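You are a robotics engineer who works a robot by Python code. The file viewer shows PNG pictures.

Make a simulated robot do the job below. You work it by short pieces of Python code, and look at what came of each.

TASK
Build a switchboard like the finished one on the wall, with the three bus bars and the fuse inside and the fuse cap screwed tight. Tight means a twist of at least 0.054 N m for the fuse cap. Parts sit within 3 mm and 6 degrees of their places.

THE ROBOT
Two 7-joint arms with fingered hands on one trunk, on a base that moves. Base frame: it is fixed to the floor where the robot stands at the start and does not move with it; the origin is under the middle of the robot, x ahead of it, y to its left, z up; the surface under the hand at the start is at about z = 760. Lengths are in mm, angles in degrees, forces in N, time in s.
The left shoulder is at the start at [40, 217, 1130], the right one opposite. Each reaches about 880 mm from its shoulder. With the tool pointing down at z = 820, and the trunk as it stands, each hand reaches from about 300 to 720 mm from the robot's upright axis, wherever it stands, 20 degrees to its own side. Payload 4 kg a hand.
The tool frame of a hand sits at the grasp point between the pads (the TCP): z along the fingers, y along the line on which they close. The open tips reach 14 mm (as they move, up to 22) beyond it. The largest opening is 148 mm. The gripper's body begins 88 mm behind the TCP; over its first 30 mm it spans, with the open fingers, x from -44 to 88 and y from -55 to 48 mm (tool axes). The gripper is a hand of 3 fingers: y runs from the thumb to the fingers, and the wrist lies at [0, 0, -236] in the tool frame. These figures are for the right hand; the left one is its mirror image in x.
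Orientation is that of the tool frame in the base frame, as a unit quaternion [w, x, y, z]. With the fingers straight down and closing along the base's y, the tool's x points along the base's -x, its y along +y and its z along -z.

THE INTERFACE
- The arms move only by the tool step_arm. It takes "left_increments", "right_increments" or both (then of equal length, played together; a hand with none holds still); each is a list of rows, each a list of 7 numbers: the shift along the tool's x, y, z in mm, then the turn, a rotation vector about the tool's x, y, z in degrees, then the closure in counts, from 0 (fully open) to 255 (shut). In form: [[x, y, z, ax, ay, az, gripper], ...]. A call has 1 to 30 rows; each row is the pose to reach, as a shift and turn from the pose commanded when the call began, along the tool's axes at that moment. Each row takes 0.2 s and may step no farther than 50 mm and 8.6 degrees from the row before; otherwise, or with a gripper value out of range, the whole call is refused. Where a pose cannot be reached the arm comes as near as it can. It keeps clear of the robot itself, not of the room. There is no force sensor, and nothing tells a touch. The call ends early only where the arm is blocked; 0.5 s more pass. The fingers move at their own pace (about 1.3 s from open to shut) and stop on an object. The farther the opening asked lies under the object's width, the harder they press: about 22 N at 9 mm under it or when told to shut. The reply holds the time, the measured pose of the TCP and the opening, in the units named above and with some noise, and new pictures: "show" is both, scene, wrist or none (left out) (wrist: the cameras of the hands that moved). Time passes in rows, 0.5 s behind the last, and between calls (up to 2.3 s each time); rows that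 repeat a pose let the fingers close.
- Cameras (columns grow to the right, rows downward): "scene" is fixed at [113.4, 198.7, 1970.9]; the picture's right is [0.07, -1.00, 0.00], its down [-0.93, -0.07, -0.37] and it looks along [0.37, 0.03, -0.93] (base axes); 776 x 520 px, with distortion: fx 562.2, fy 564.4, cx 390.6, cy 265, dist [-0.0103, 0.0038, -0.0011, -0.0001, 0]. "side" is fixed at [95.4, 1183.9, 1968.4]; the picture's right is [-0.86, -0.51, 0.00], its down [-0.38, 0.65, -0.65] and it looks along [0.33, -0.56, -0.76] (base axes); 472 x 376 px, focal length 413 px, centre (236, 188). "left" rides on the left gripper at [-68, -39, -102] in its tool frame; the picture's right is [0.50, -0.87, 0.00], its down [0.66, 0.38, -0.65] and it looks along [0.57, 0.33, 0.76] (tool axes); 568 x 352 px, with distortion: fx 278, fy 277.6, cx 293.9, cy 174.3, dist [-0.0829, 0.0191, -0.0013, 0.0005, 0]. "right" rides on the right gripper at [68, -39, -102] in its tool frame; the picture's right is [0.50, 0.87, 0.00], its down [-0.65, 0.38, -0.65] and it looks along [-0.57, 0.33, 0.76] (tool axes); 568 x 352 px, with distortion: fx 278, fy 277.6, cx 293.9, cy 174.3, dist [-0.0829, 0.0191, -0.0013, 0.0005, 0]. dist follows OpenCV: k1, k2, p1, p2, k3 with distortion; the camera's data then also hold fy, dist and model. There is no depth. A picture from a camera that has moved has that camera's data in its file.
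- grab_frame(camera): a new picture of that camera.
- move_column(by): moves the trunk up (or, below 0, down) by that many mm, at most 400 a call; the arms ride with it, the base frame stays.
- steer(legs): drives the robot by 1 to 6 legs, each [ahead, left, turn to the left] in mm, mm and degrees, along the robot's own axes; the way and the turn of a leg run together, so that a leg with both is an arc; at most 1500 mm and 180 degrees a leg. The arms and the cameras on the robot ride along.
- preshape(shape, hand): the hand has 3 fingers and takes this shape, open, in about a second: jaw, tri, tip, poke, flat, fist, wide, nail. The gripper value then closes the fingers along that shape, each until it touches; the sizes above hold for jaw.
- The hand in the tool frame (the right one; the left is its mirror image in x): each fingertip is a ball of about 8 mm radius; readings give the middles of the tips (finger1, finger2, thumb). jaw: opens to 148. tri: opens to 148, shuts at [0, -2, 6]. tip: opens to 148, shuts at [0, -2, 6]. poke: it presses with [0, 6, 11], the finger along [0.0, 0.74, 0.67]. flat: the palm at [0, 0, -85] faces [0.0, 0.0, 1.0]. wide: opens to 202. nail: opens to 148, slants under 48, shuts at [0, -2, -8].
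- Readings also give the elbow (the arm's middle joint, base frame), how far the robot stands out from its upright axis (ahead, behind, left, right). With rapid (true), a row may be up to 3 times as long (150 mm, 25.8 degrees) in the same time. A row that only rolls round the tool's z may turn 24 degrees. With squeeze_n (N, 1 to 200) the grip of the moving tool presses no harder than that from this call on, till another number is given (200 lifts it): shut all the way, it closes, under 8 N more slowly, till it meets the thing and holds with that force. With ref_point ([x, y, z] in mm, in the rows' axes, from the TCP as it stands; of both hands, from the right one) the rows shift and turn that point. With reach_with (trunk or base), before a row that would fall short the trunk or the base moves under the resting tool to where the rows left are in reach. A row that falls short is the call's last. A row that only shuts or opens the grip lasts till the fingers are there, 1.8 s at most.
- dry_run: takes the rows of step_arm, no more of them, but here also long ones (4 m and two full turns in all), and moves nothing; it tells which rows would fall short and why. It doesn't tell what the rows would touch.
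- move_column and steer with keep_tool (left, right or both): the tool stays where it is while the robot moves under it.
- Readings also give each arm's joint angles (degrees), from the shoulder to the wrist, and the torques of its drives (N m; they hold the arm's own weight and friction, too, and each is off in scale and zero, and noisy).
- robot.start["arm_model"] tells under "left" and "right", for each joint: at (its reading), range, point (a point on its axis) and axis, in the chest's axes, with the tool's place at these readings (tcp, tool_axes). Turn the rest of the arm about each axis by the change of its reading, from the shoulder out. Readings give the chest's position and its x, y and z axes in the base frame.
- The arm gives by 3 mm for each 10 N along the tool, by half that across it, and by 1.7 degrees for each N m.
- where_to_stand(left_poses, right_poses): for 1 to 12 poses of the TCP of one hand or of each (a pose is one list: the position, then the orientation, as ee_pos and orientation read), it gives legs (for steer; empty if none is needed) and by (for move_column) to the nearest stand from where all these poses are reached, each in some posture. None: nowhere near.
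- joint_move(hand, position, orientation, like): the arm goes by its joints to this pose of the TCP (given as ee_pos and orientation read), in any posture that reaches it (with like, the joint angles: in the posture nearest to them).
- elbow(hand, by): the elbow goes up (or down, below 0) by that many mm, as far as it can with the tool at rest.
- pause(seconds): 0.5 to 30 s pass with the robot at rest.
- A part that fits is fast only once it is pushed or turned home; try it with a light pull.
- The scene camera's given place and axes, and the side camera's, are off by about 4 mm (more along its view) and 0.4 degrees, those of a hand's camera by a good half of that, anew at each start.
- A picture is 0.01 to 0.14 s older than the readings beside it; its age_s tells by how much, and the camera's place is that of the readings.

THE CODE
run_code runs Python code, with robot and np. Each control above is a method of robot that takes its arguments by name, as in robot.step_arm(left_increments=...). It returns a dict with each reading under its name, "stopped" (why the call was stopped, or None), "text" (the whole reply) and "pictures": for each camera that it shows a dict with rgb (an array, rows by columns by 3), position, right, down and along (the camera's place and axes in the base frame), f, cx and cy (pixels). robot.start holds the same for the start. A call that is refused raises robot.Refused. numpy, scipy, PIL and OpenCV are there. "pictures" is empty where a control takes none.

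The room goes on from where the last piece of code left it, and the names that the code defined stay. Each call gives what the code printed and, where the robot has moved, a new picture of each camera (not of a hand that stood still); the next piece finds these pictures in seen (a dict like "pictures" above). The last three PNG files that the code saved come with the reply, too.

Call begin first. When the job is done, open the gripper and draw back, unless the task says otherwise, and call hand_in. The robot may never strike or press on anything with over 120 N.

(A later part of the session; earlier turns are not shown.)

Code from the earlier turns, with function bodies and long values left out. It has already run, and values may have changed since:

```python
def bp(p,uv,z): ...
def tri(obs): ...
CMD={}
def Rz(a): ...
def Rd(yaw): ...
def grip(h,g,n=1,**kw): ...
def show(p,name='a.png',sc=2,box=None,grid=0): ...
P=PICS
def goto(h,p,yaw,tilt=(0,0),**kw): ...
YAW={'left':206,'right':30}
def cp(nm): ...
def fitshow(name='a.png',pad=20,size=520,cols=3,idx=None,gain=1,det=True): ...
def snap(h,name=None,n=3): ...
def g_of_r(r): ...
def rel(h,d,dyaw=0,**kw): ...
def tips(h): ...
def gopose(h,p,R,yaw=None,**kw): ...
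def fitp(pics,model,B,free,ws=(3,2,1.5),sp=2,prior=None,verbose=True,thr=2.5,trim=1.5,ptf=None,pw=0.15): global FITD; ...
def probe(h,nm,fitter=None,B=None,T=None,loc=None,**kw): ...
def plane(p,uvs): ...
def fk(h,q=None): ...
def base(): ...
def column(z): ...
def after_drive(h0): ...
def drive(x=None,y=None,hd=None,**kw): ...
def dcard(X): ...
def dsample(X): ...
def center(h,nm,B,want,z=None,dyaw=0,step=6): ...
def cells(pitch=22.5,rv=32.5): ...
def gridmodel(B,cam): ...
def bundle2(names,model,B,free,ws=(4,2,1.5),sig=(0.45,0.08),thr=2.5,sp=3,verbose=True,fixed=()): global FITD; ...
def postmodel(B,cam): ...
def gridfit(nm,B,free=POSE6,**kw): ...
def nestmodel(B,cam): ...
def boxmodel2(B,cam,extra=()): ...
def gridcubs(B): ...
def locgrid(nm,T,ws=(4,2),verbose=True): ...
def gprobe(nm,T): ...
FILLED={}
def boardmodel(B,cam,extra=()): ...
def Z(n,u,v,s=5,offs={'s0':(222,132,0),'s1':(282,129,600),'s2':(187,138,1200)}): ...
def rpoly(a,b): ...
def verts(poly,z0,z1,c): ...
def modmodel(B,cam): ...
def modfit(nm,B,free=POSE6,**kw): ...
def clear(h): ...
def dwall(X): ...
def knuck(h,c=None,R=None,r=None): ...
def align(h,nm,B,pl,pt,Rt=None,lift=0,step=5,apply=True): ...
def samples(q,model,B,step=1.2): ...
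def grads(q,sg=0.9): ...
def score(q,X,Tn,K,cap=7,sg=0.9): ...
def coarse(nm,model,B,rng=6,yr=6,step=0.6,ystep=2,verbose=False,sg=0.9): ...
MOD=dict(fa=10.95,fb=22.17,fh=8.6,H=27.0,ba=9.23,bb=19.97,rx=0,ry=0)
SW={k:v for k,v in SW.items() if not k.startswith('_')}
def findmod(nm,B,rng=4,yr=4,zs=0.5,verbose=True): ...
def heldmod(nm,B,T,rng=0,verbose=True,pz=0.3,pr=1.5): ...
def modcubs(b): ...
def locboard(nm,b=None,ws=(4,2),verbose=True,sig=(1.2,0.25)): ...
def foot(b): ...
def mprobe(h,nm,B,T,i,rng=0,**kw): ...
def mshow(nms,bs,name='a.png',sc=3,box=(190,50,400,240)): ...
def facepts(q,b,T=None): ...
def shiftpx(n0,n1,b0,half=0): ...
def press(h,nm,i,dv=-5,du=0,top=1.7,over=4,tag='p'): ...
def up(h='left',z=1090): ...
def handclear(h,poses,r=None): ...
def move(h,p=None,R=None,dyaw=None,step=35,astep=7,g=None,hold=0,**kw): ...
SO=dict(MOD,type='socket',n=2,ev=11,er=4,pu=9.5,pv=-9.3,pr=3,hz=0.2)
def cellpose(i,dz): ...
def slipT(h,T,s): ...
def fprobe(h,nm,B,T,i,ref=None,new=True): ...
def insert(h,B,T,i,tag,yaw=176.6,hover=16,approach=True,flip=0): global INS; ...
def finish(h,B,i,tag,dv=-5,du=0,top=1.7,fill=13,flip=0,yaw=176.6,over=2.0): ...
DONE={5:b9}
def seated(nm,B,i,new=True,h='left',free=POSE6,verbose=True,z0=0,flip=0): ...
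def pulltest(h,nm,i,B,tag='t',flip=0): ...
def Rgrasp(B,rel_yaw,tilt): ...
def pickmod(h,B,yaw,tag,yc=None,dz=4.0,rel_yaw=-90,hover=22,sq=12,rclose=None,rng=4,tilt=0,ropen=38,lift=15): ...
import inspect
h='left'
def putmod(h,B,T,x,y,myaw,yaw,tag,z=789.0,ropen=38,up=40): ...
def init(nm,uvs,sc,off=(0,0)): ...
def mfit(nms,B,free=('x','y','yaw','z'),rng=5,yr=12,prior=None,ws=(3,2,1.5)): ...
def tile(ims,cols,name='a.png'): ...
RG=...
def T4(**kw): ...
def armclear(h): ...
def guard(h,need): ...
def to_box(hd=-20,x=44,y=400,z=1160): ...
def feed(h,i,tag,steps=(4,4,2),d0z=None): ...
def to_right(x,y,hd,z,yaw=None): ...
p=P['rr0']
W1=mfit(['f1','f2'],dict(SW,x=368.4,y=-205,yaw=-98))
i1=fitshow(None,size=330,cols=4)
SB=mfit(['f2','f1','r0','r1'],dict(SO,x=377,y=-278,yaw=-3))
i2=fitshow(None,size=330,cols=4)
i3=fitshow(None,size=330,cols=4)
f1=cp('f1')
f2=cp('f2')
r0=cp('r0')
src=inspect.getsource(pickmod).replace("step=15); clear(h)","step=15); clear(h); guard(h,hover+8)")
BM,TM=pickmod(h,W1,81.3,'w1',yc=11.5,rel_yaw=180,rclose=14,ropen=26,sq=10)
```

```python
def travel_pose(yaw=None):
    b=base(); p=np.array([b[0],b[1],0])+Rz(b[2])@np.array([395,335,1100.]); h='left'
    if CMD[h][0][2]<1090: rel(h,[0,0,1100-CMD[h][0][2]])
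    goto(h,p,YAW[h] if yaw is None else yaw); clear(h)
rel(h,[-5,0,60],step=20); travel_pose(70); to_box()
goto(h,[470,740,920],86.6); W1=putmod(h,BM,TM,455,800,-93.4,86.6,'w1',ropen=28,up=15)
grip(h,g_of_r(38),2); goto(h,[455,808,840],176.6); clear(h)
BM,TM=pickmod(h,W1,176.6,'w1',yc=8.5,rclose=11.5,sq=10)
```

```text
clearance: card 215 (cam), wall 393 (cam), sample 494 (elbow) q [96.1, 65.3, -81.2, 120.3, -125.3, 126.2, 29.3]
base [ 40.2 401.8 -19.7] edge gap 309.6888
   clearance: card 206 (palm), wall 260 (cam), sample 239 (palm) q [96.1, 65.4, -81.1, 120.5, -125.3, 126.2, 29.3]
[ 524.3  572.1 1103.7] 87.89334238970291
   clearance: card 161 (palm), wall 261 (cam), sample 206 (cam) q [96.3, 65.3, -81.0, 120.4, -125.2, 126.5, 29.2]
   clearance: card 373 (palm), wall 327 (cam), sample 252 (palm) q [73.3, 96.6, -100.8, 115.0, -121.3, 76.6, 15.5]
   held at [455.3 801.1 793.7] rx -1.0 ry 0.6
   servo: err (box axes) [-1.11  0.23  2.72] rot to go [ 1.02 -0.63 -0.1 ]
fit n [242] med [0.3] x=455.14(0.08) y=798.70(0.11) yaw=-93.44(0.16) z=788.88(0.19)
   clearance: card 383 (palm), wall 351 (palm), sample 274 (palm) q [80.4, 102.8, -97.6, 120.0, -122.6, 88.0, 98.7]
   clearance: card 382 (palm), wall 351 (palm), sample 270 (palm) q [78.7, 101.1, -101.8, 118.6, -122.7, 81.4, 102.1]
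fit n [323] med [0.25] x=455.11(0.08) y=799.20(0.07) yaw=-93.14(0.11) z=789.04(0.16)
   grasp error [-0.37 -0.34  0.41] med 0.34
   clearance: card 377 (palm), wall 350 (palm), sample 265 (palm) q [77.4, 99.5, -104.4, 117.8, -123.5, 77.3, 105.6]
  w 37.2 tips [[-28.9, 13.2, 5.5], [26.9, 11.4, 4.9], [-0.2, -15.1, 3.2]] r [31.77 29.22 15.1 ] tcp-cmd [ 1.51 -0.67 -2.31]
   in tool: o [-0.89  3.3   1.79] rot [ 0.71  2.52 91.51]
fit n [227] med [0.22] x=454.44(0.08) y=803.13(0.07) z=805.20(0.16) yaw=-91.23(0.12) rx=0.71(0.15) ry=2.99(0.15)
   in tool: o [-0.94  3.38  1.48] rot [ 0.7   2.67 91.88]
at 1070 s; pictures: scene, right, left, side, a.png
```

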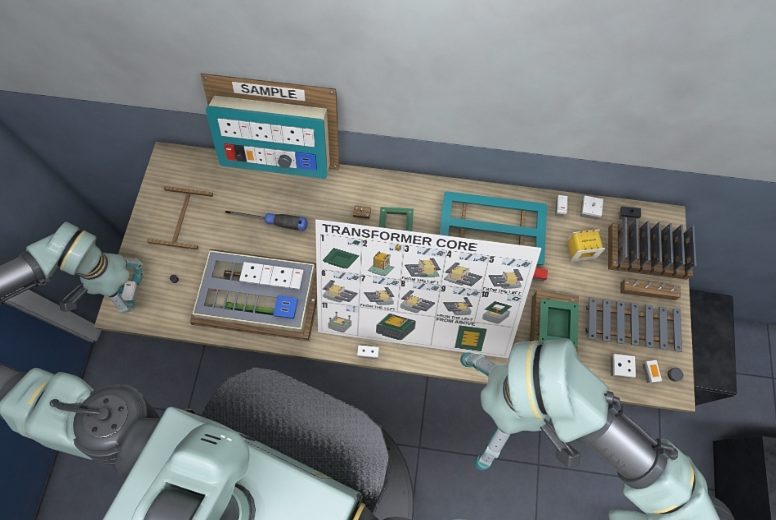

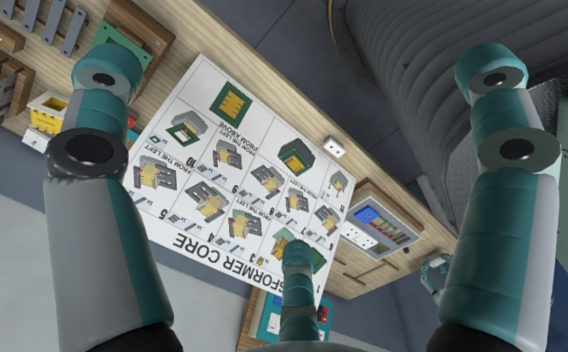

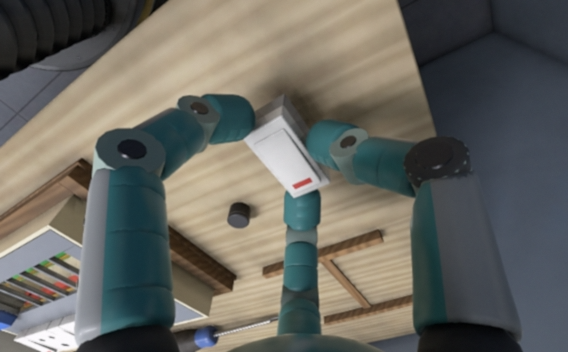

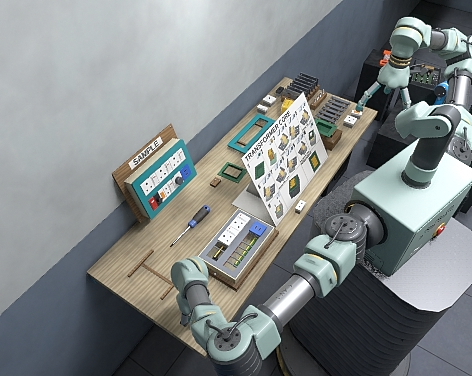

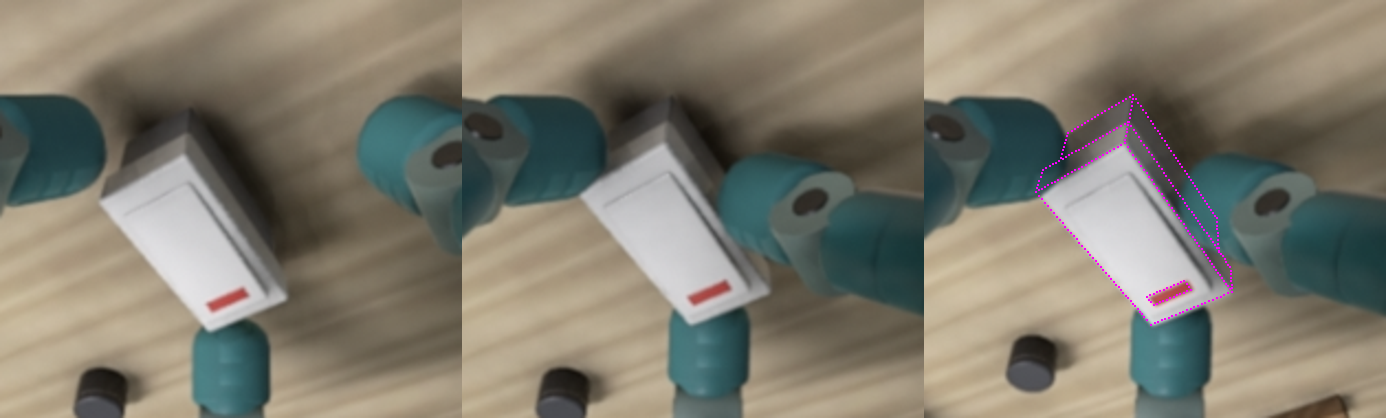

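```python
rel(h,[0,0,85],step=25); goto(h,[500,640,900],176.6); goto(h,[515,590,900],176.6)
snap(h,'x'); BM,TM=heldmod('x',BM,TM,rng=2.5,pz=1,pr=2); tips(h)
ok=insert(h,BM,TM,1,'i1'); print(ok)
if ok:
    finish(h,INS['B'],1,'i1',dv=-5,top=1.7,fill=13,over=3); pulltest(h,'i1f',1,INS['B'])
```

```text
fit n [229] med [0.24] x=515.39(0.09) y=587.43(0.08) z=898.70(0.18) yaw=-92.37(0.12) rx=0.76(0.17) ry=3.22(0.16)
   in tool: o [-1.36  3.77  1.14] rot [ 0.8   3.33 90.77]
  w 36.6 tips [[-28.6, 12.5, 4.6], [25.9, 11.8, 5.3], [0.2, -15.4, 2.4]] r [31.21 28.46 15.4 ] tcp-cmd [2.1 1.2 0. ]
   clearance: card 154 (palm), wall 271 (wrist), sample 167 (palm) q [74.1, 67.9, -83.6, 121.2, -128.5, 100.0, 128.1]
fit n [235] med [0.25] x=517.73(0.06) y=570.93(0.06) z=848.03(0.11) yaw=-92.33(0.12) rx=0.38(0.14) ry=-0.43(0.16)
   in tool: o [-1.28  3.82  1.24] rot [ 1.24  2.64 91.85]
i1a vis-cmd [ 0.45  1.99 -0.8 ] foot [ 0.78  2.27 15.1 ] yaw 1.1 rx 0.4 ry -0.6 slip px [0. 0.] cc 1.00
   servo: err (box axes) [ 0.5   2.07 10.6 ] rot to go [-0.43  0.6  -1.08]
i1b vis-cmd [ 0.6   1.69 -1.84] foot [ 0.12 -0.38  3.47] yaw 0.2 rx -0.4 ry -0.2 slip px [0.42 0.  ] cc 0.78
i1c vis-cmd [ 0.96  1.29 -1.26] foot [ 0.37 -0.4   2.08] yaw 0.2 rx -0.4 ry -0.3 slip px [0.42 0.  ] cc 0.79
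i1c vis-cmd [ 1.01  1.69 -1.62] foot [0.14 0.32 1.26] yaw 0.2 rx -0.4 ry -0.2 slip px [0.33 0.  ] cc 0.81
i1c vis-cmd [ 1.22  1.89 -1.77] foot [0.23 0.27 1.31] yaw 0.2 rx -0.4 ry -0.2 slip px [0.33 0.  ] cc 0.81
i1d0 vis-cmd [ 0.23  1.73 -2.95] foot [-0.69  0.17 -2.37] yaw 0.3 rx -0.4 ry -0.2 slip px [0.25 0.5 ] cc 0.86
i1d1 vis-cmd [-0.05  1.89 -2.18] foot [-0.54  0.15 -3.6 ] yaw 0.3 rx -0.4 ry -0.3 slip px [0.17 0.42] cc 0.86
i1d2 vis-cmd [ 0.06  1.86 -1.86] foot [-0.18 -0.01 -7.29] yaw 0.3 rx -0.3 ry -0.2 slip px [0.08 0.25] cc 0.81
i1d3 vis-cmd [-0.39  1.9  -2.1 ] foot [ -0.29  -0.01 -11.51] yaw 0.3 rx -0.4 ry -0.2 slip px [-0.25  0.42] cc 0.76
i1d4 vis-cmd [-0.28  1.34 -1.88] foot [ -0.1   -0.37 -13.31] yaw 0.5 rx 0.0 ry -0.2 slip px [-0.17  0.33] cc 0.77
True
i1e cell 1 offset [0.3  0.11 0.14] yaw 0.3 rx 0.3 ry 2.4 med 0.16 n 200
   press: hover 2.41 pressed at 0.54 (asked -4.0) tips z [5.4, 5.2, 6.2]
i1f cell 1 offset [0.33 0.43 0.32] yaw 0.3 rx 0.0 ry 2.3 med 0.16 n 202
   pull: module moved against the grid by [ 0.07 -0.26 -0.15]  box rose by -0.3
at 1122 s; pictures: scene, left, side, a.png, b.png
```

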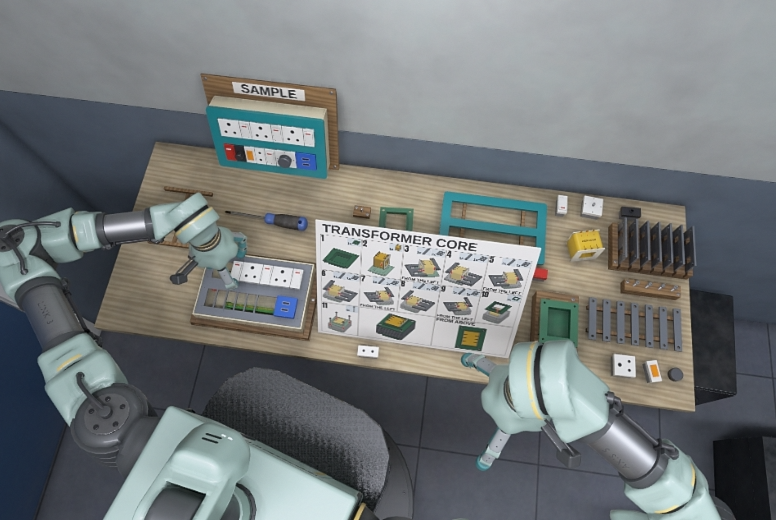

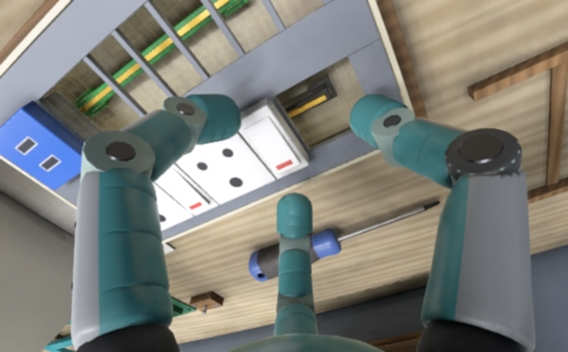

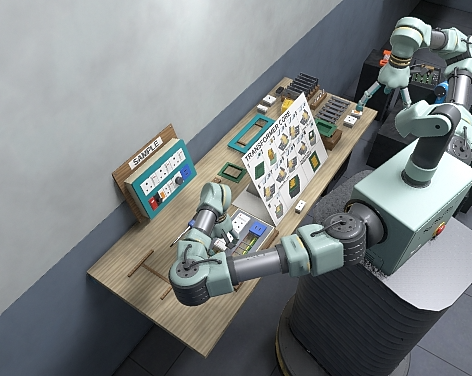

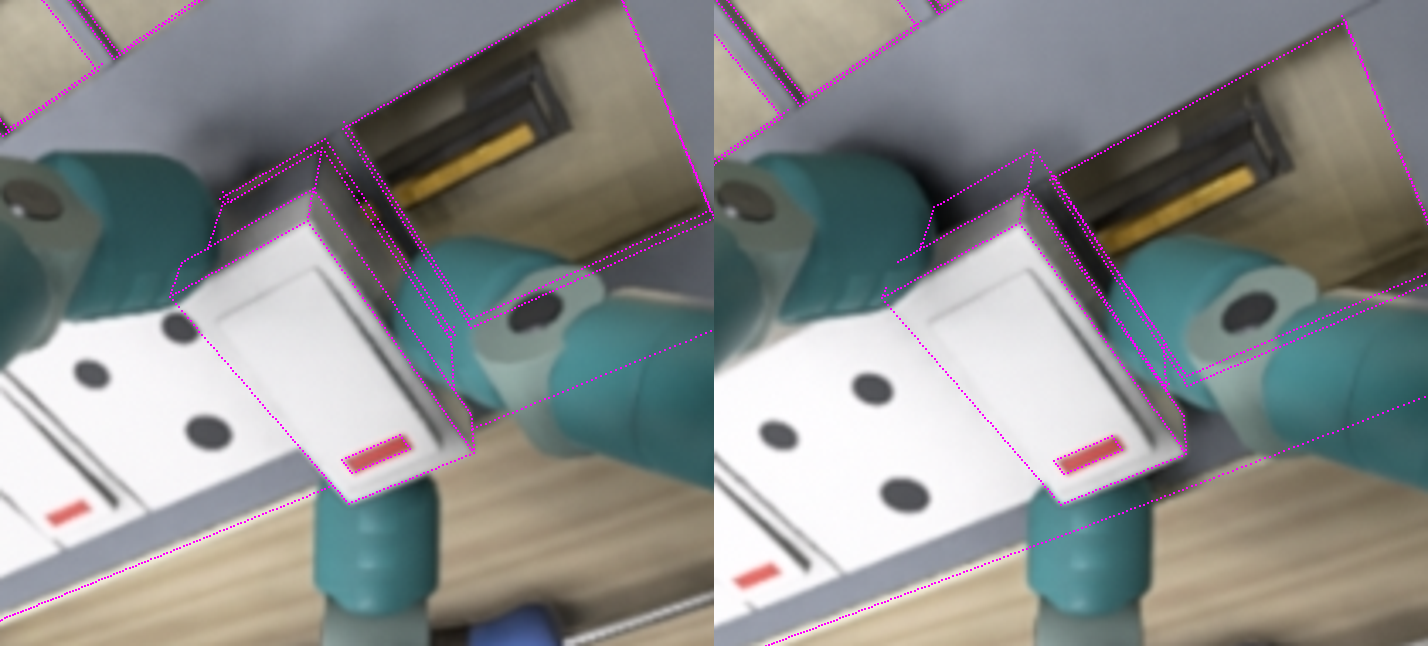

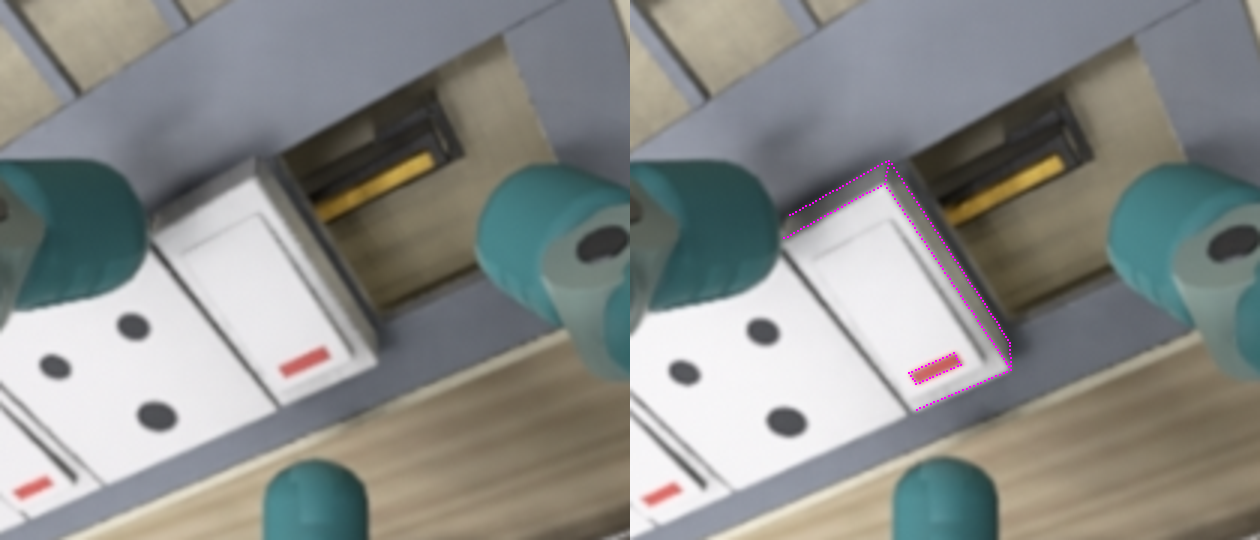

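```python
to_right(-190,-195,-38,1260,yaw=60)
goto(h,[370,-250,1000],-40); clear(h); guard(h,60); goto(h,[378,-278,860],-92.5); clear(h); guard(h,50)
BM,TM=pickmod(h,SB,-92.5,'sb',ropen=37)
```

```text
clearance: card 211 (palm), wall 244 (cam), sample 225 (cam) q [104.0, 67.5, -92.4, 123.5, -119.6, 118.1, 6.4]
base [-191.  -199.4  -38.2] edge gap 495.1976
   clearance: card 228 (cam), wall 387 (cam), sample 509 (elbow) q [104.2, 67.4, -92.4, 123.3, -119.5, 118.2, 6.3]
[ 312.7 -181.1 1098.5] 41.474144367609334
   clearance: card 213 (palm), wall 371 (cam), sample 515 (elbow) q [96.1, 55.9, -103.1, 106.6, -118.9, 97.5, -71.0]
   clearance: card 187 (elbow), wall 364 (palm), sample 524 (elbow) q [82.8, 47.2, -109.9, 94.1, -119.0, 76.8, -116.2]
   clearance: card 169 (elbow), wall 361 (palm), sample 527 (elbow) q [77.0, 44.8, -109.7, 88.6, -119.6, 71.7, -116.1]
fit n [424] med [0.21] x=377.77(0.04) y=-278.29(0.05) yaw=-2.46(0.08) z=788.87(0.11)
   grasp error [-0.69 -0.05  0.48] med 0.24
   clearance: card 163 (elbow), wall 360 (palm), sample 531 (elbow) q [74.4, 43.5, -109.5, 85.6, -119.7, 69.5, -116.2]
  w 48.3 tips [[-28.1, 14.7, 5.4], [27.8, 15.1, 4.4], [-0.2, -30.0, 4.6]] r [31.71 31.64 30.  ] tcp-cmd [ 0.47  1.97 -0.11]
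   in tool: o [-0.24 -2.62  1.83] rot [ 0.18 -0.06 90.54]
fit n [378] med [0.2] x=376.91(0.04) y=-277.14(0.05) z=804.25(0.09) yaw=-1.49(0.08) rx=0.07(0.10) ry=0.54(0.14)
   in tool: o [-0.25 -2.43  1.7 ] rot [ 0.21  0.45 90.96]
at 1147 s; pictures: scene, right, left, side, a.png
```

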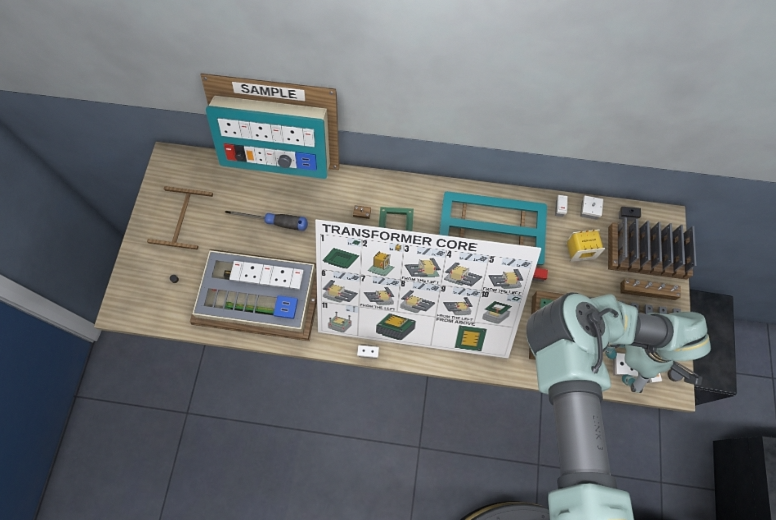

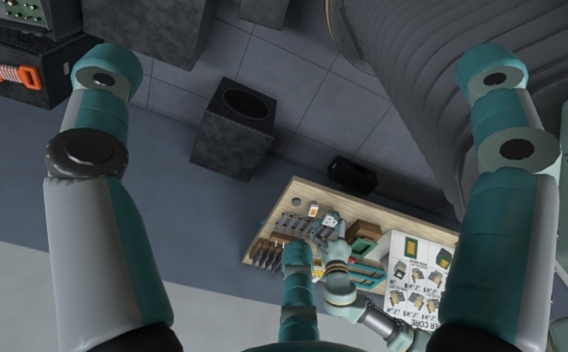

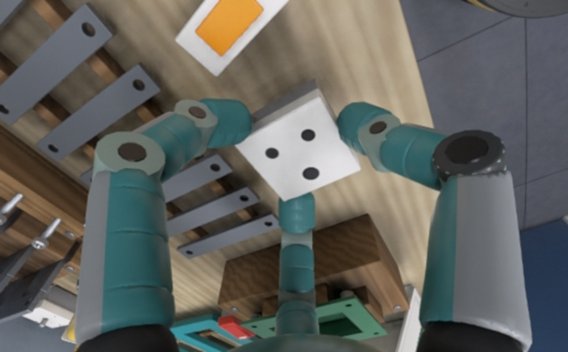

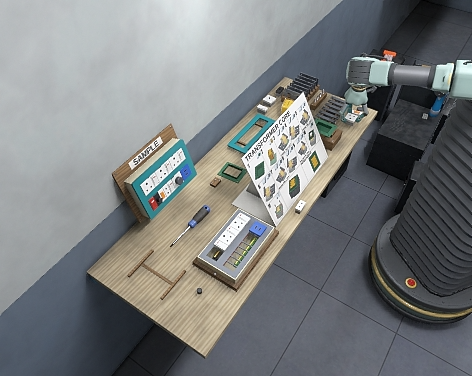

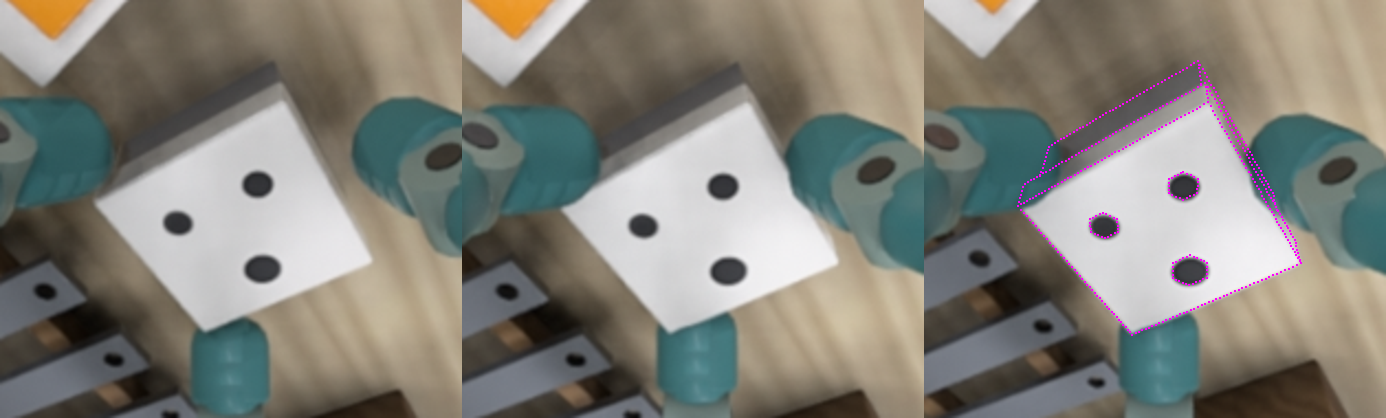

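```python
rel(h,[0,0,70],step=25); travel_pose(60); to_box()
goto(h,[518,610,900],176.6); clear(h)
snap(h,'x'); BM,TM=heldmod('x',BM,TM,rng=2.5,pz=1,pr=2); tips(h)
ok=insert(h,BM,TM,0,'i0'); print(ok)
if ok:
    grip(h,g_of_r(37),3); rel(h,[0,0,18],step=6); gopose(h,CMD[h][0]+[0,5,0],Rd(176.6),yaw=176.6); FILLED[0]=10
    b,e=seated('i0e',INS['B'],0,h=h,z0=1.1)
    if e[2]<4: pulltest(h,'i0e',0,INS['B'])
```

```text
clearance: card 215 (cam), wall 385 (cam), sample 509 (elbow) q [105.3, 67.5, -93.7, 120.4, -119.3, 117.8, 21.9]
base [ 37.4 398.5 -19.9] edge gap 312.23800000000006
   clearance: card 212 (palm), wall 250 (cam), sample 231 (cam) q [105.3, 67.5, -93.7, 120.5, -119.3, 117.8, 21.8]
[ 523.9  581.5 1099.4] 78.23229983241744
   clearance: card 171 (palm), wall 251 (cam), sample 195 (cam) q [105.0, 67.5, -93.6, 120.5, -119.4, 117.7, 22.0]
   clearance: card 186 (palm), wall 275 (palm), sample 184 (palm) q [79.4, 72.5, -82.8, 123.1, -129.2, 108.2, 122.0]
fit n [387] med [0.23] x=518.70(0.05) y=611.09(0.04) z=895.03(0.10) yaw=-92.69(0.09) rx=0.43(0.10) ry=0.21(0.14)
   in tool: o [-0.44 -1.04  1.64] rot [ 0.33  0.24 90.69]
  w 47.5 tips [[-27.1, 15.2, 4.8], [27.0, 15.7, 5.1], [-0.3, -29.1, 5.2]] r [31.07 31.23 29.1 ] tcp-cmd [ 1.7 -0.1 -3.5]
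   clearance: card 180 (palm), wall 273 (wrist), sample 168 (palm) q [75.5, 70.7, -87.3, 120.8, -129.9, 99.6, 125.6]
fit n [379] med [0.29] x=520.52(0.05) y=604.18(0.04) z=845.81(0.09) yaw=-93.42(0.10) rx=0.11(0.10) ry=-0.73(0.14)
   in tool: o [-0.21 -0.65  1.9 ] rot [ 0.43 -0.29 90.66]
i0a vis-cmd [ 1.01  2.   -2.64] foot [ 1.76  2.24 13.11] yaw -0.1 rx 0.1 ry -0.8 slip px [0. 0.] cc 1.00
   servo: err (box axes) [1.4  2.22 8.61] rot to go [-0.05  0.76  0.1 ]
i0b vis-cmd [ 0.41  1.08 -1.92] foot [-0.58 -0.69  5.22] yaw 0.1 rx 0.5 ry 0.0 slip px [-0.08  0.  ] cc 0.96
i0c vis-cmd [ 0.34  1.22 -1.85] foot [-0.14  0.02  1.57] yaw -0.2 rx 0.2 ry 0.2 slip px [-0.08  0.  ] cc 0.96
i0d0 vis-cmd [ 0.55  0.64 -2.34] foot [ 0.27 -0.32 -1.42] yaw 0.2 rx 0.5 ry 0.1 slip px [-0.08  0.25] cc 0.96
i0d1 vis-cmd [ 0.82  0.83 -2.01] foot [ 0.49  0.05 -3.09] yaw 0.2 rx 0.5 ry 0.0 slip px [-0.25  0.33] cc 0.95
i0d2 vis-cmd [ 1.56  1.36 -2.47] foot [ 0.89  0.48 -7.55] yaw -0.0 rx 0.3 ry 0.1 slip px [-0.25  0.33] cc 0.92
i0d3 vis-cmd [ 1.45  1.74 -2.33] foot [  0.26   0.35 -11.41] yaw -0.1 rx 0.3 ry 0.2 slip px [-0.5   0.08] cc 0.87
i0d4 vis-cmd [ 1.42  1.72 -3.15] foot [ -0.08   0.23 -14.23] yaw -0.1 rx 0.3 ry 0.1 slip px [-0.09  0.08] cc 0.89
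True
i0e cell 0 offset [ 0.38 -0.42  0.87] yaw 0.5 rx 0.0 ry 0.0 med 0.10 n 263
   pull: module moved against the grid by [-0.9   0.36  1.41]  box rose by 1.0
at 1205 s; pictures: scene, right, left, side, a.png
```

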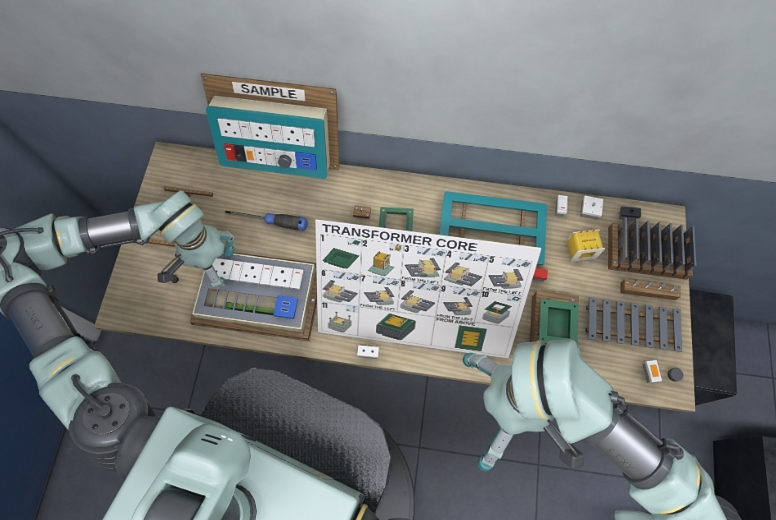

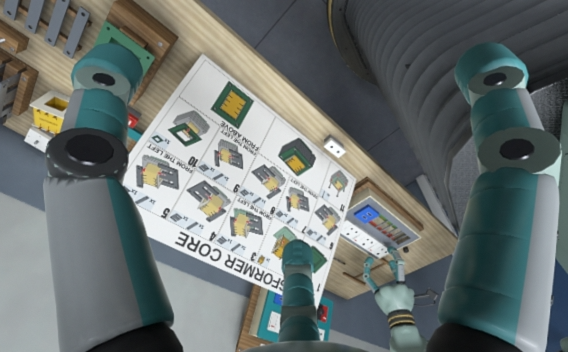

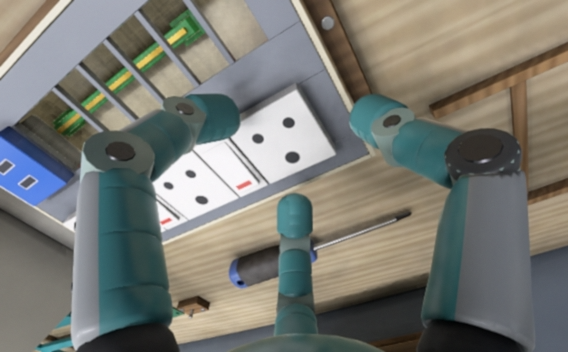

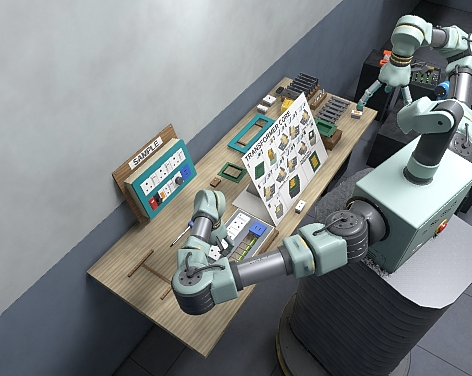

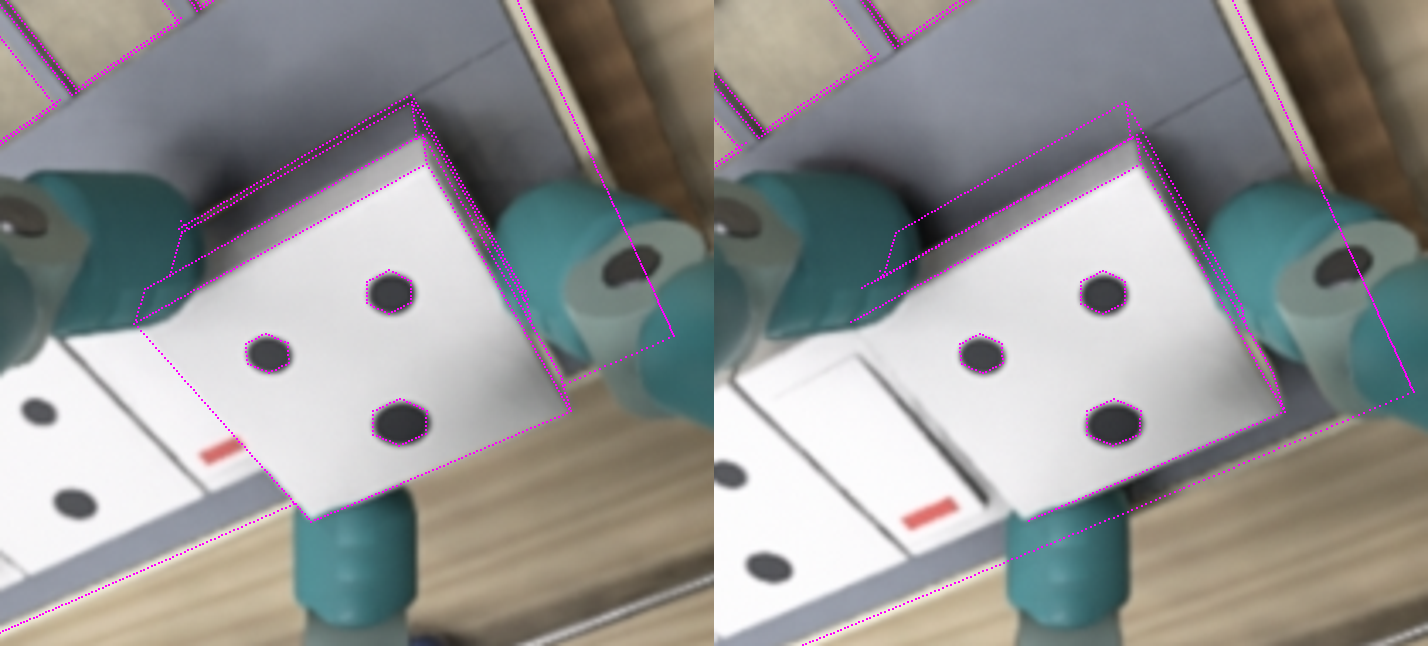

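```python
def presshome(h,B,i,tag,dv=0,du=0,top=0,over=3,flip=0,pull=True):
    b,e=seated(tag+'e',B,i,h=h,z0=1.1,flip=flip); pc=CMD[h][0].copy()
    press(h,tag+'e',i,dv=dv,du=du,top=top+1.6,over=over+1)
    grip(h,g_of_r(37),2); move(h,pc); b,e=seated(tag+'f',B,i,h=h,z0=1.1,flip=flip); DONE[i]=b
    if pull: pulltest(h,tag+'f',i,B,flip=flip)
presshome(h,INS['B'],0,'i0')
tile([show(P[n],None,3,(190,40,400,220)) for n in ('t0','t1')],2)
```

```text
i0e cell 0 offset [-0.09  0.25  0.95] yaw 0.2 rx -0.4 ry 0.3 med 0.10 n 267
   press: hover 3.25 pressed at 0.48 (asked -4.0) tips z [6.0, 6.1, 5.5]
i0f cell 0 offset [0.27 0.21 1.02] yaw 0.1 rx -0.5 ry 0.2 med 0.09 n 261
   pull: module moved against the grid by [ 0.04  0.02 -0.05]  box rose by -0.2
at 1232 s; pictures: scene, side, a.png
```

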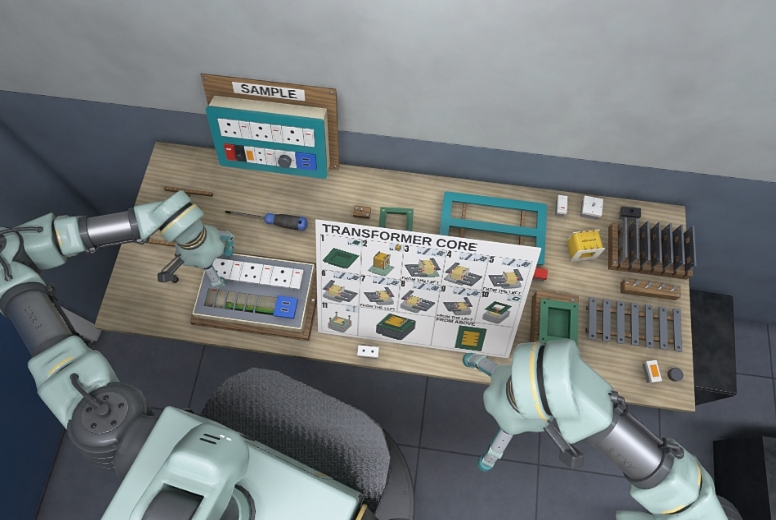

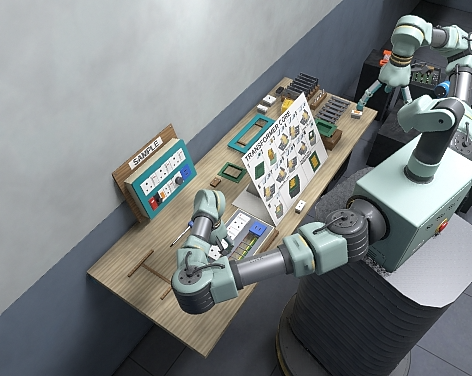

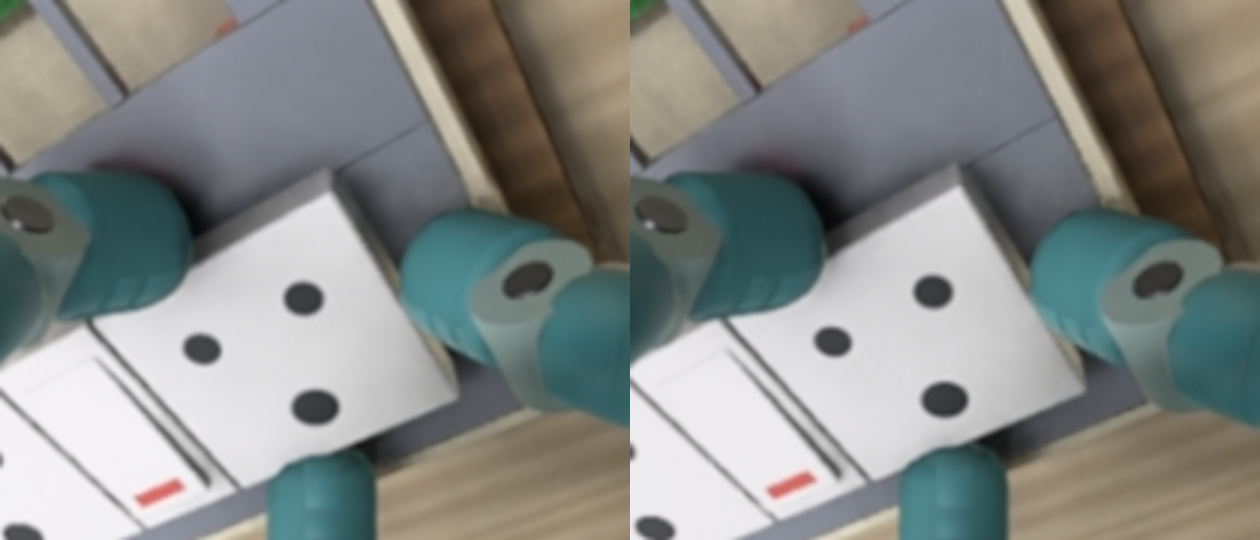

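```python
to_right(-5,-235,-52,1270,yaw=20)
goto(h,[640,-230,1000],-60); clear(h); guard(h,60)
goto(h,[700,-232,900],-90); clear(h); guard(h,50)
gopose(h,[735,-229,850],Rgrasp(RG,180,8),yaw=-98); clear(h)
snap(h,'g0'); RG=findmod('g0',RG,rng=5,zs=1.0); fitshow()
print(handclear(h,[(np.array([748,-229,791.]),Rgrasp(RG,180,8))]))
```

```text
clearance: card 217 (palm), wall 234 (cam), sample 222 (cam) q [107.6, 67.7, -97.6, 123.5, -117.6, 114.8, -32.4]
base [  15.3 -228.6  -50.9] edge gap 286.6784
   clearance: card 209 (elbow), wall 164 (elbow), sample 441 (elbow) q [107.7, 67.9, -97.4, 123.7, -117.5, 114.6, -32.3]
[ 512.9 -318.6 1107.4] -11.136297029991368
   clearance: card 166 (elbow), wall 103 (palm), sample 377 (elbow) q [99.6, 80.6, -107.8, 105.3, -120.7, 97.9, -104.2]
   clearance: card 145 (elbow), wall 45 (palm), sample 397 (elbow) q [87.1, 72.3, -112.6, 85.2, -110.5, 76.2, -137.6]
   clearance: card 124 (elbow), wall 21 (palm), sample 400 (elbow) q [79.0, 69.1, -112.2, 79.2, -112.7, 61.8, -138.4]
fit n [350] med [0.11] x=750.77(0.08) y=-229.30(0.06) yaw=82.39(0.10) z=789.57(0.17)
{'card': (213.3, 'wrist'), 'wall': (9.1, 'palm'), 'sample': (539.2, 'knuck')}
at 1252 s; pictures: scene, right, left, side, a.png
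```

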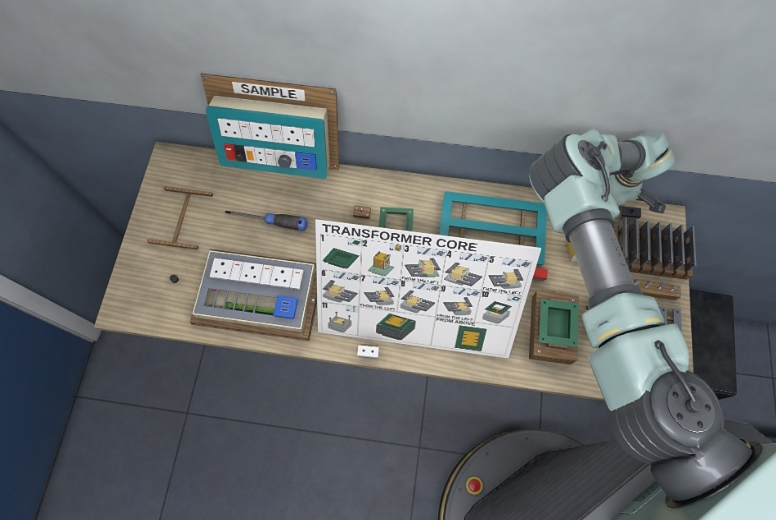

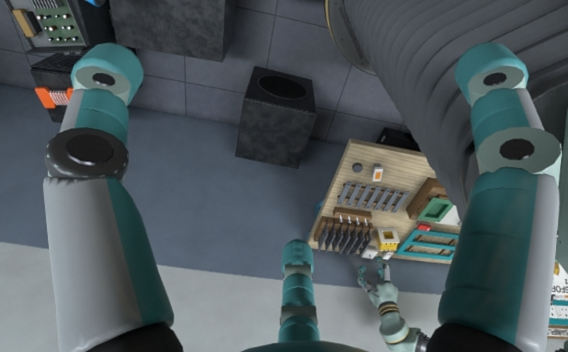

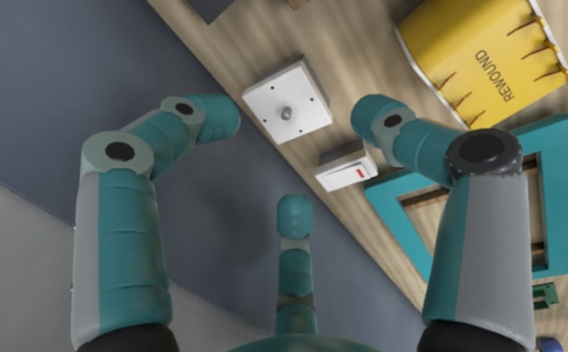

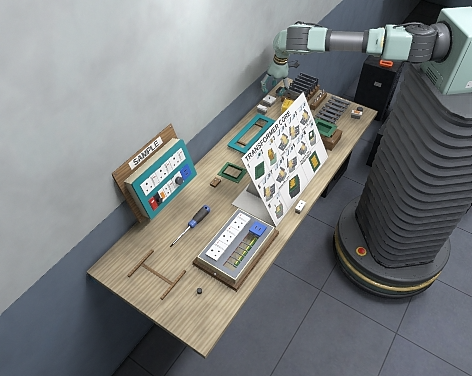

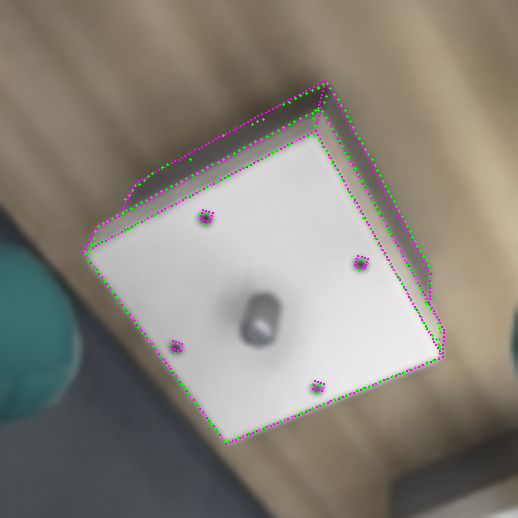

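```python
q=cp('r3'); E=bp(q,np.array([(325,343),(740,152),(900,78)])/1.7,762); print(E,dwall(E))
BM,TM=pickmod(h,RG,-98,'rg',yc=3,rel_yaw=180,tilt=7,rclose=21,ropen=37)
```

```text
[[ 779.9  -459.78  762.  ]
 [ 809.03 -135.37  762.  ]
 [ 816.3   -46.87  762.  ]] [ -0.04  -9.39 -11.26]
   clearance: card 102 (elbow), wall 7 (palm), sample 411 (elbow) q [72.8, 64.7, -110.7, 69.4, -105.9, 56.9, -143.4]
fit n [400] med [0.16] x=750.32(0.05) y=-228.99(0.05) yaw=82.05(0.08) z=789.63(0.11)
   grasp error [ 0.16 -1.19 -0.6 ] med 0.20
   clearance: card 89 (elbow), wall 5 (palm), sample 417 (elbow) q [69.1, 62.4, -109.8, 65.3, -103.6, 54.0, -144.4]
  w 45.3 tips [[-27.9, 15.0, 6.1], [27.8, 15.3, 6.3], [0.8, -26.9, 5.4]] r [31.68 31.73 26.91] tcp-cmd [ 2.11 -1.04  0.61]
   in tool: o [-0.14  0.99  0.69] rot [   7.47   -0.19 -179.96]
fit n [332] med [0.22] x=747.30(0.05) y=-228.73(0.05) z=804.79(0.10) yaw=82.34(0.08) rx=0.25(0.13) ry=-0.88(0.10)
   in tool: o [-0.14  1.15  0.68] rot [  7.44  -0.81 179.85]
at 1261 s; pictures: scene, left, side, a.png
```

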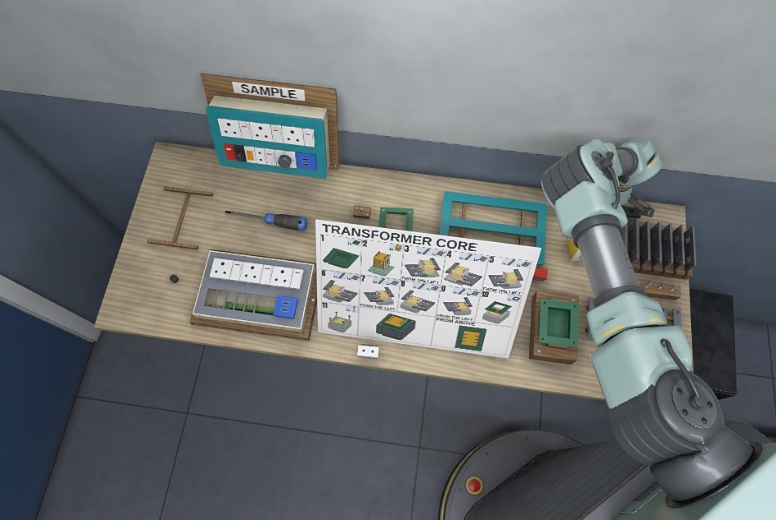

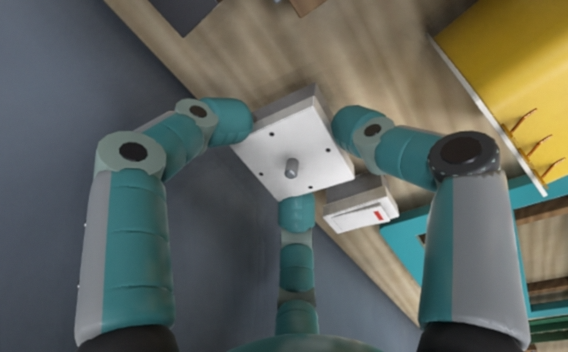

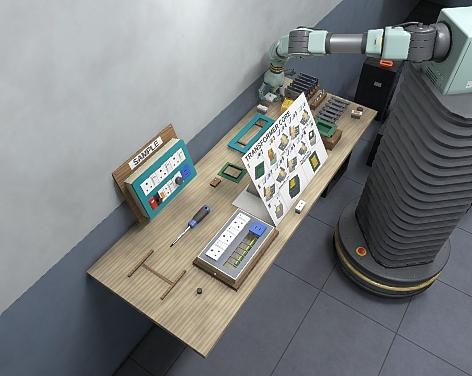

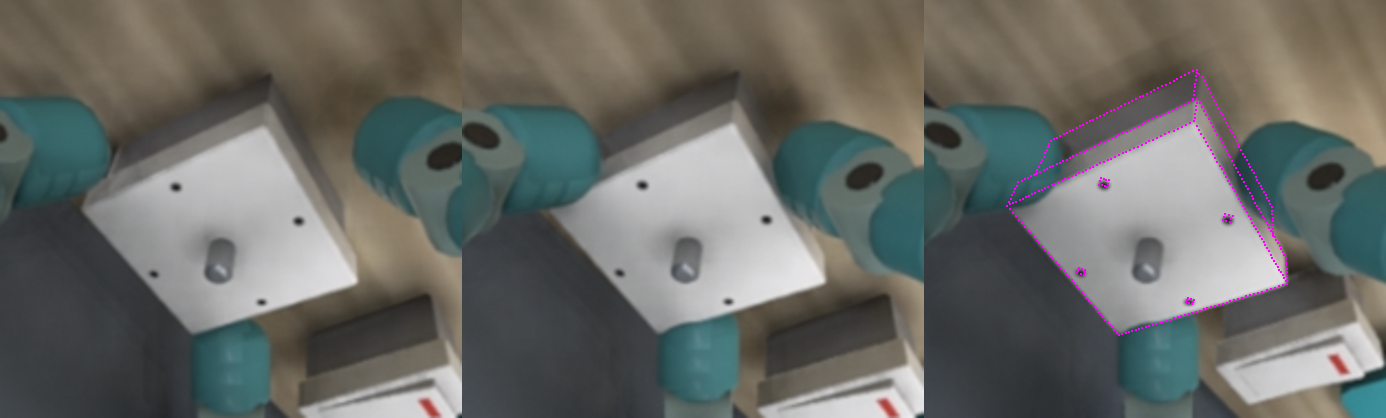

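```python
rel(h,[-6,0,45],step=15); gopose(h,[715,-229,920],Rd(-98),yaw=-98); goto(h,[640,-230,1000],-60); travel_pose(-30); to_box()
goto(h,[470,740,920],-3); RG=putmod(h,BM,TM,470,800,176.6,-3,'rg',up=15)
grip(h,g_of_r(60),2)
for k,y in enumerate((-78,12,102,192)):
    R=Rd(y); p=np.array([470,800,0])+Rz(y)@np.array([22,-8,0])+[0,0,828]
    goto(h,p,y); snap(h,'v%d'%k)
clear(h); tile([show(P['v%d'%k],None,4,(200,80,400,250)) for k in range(4)],2)
```

```text
clearance: card 202 (elbow), wall 160 (elbow), sample 440 (elbow) q [101.8, 67.8, -92.9, 121.6, -121.1, 116.1, -53.9]
base [ 35.1 386.6 -19.2] edge gap 313.6336
   clearance: card 211 (palm), wall 233 (cam), sample 219 (cam) q [101.7, 67.8, -92.9, 121.5, -121.1, 116.0, -54.0]
[ 517.7  578.6 1101.5] 1.4893728227905256
   clearance: card 161 (cam), wall 234 (cam), sample 174 (cam) q [101.8, 67.7, -92.5, 121.4, -121.1, 116.4, -54.2]
   clearance: card 350 (cam), wall 298 (cam), sample 199 (cam) q [82.4, 94.1, -109.3, 117.6, -133.4, 83.6, -69.7]
   held at [471.2 801.2 795. ] rx 0.2 ry -0.4
   servo: err (box axes) [-1.26  1.11  3.97] rot to go [-0.2   0.36 -0.35]
fit n [399] med [0.23] x=470.25(0.05) y=801.44(0.05) yaw=176.82(0.08) z=789.08(0.11)
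   clearance: card 379 (palm), wall 358 (palm), sample 276 (palm) q [75.6, 102.2, -94.2, 119.3, -121.3, 86.3, 113.8]
at 1301 s; pictures: scene, right, left, side, a.png
```

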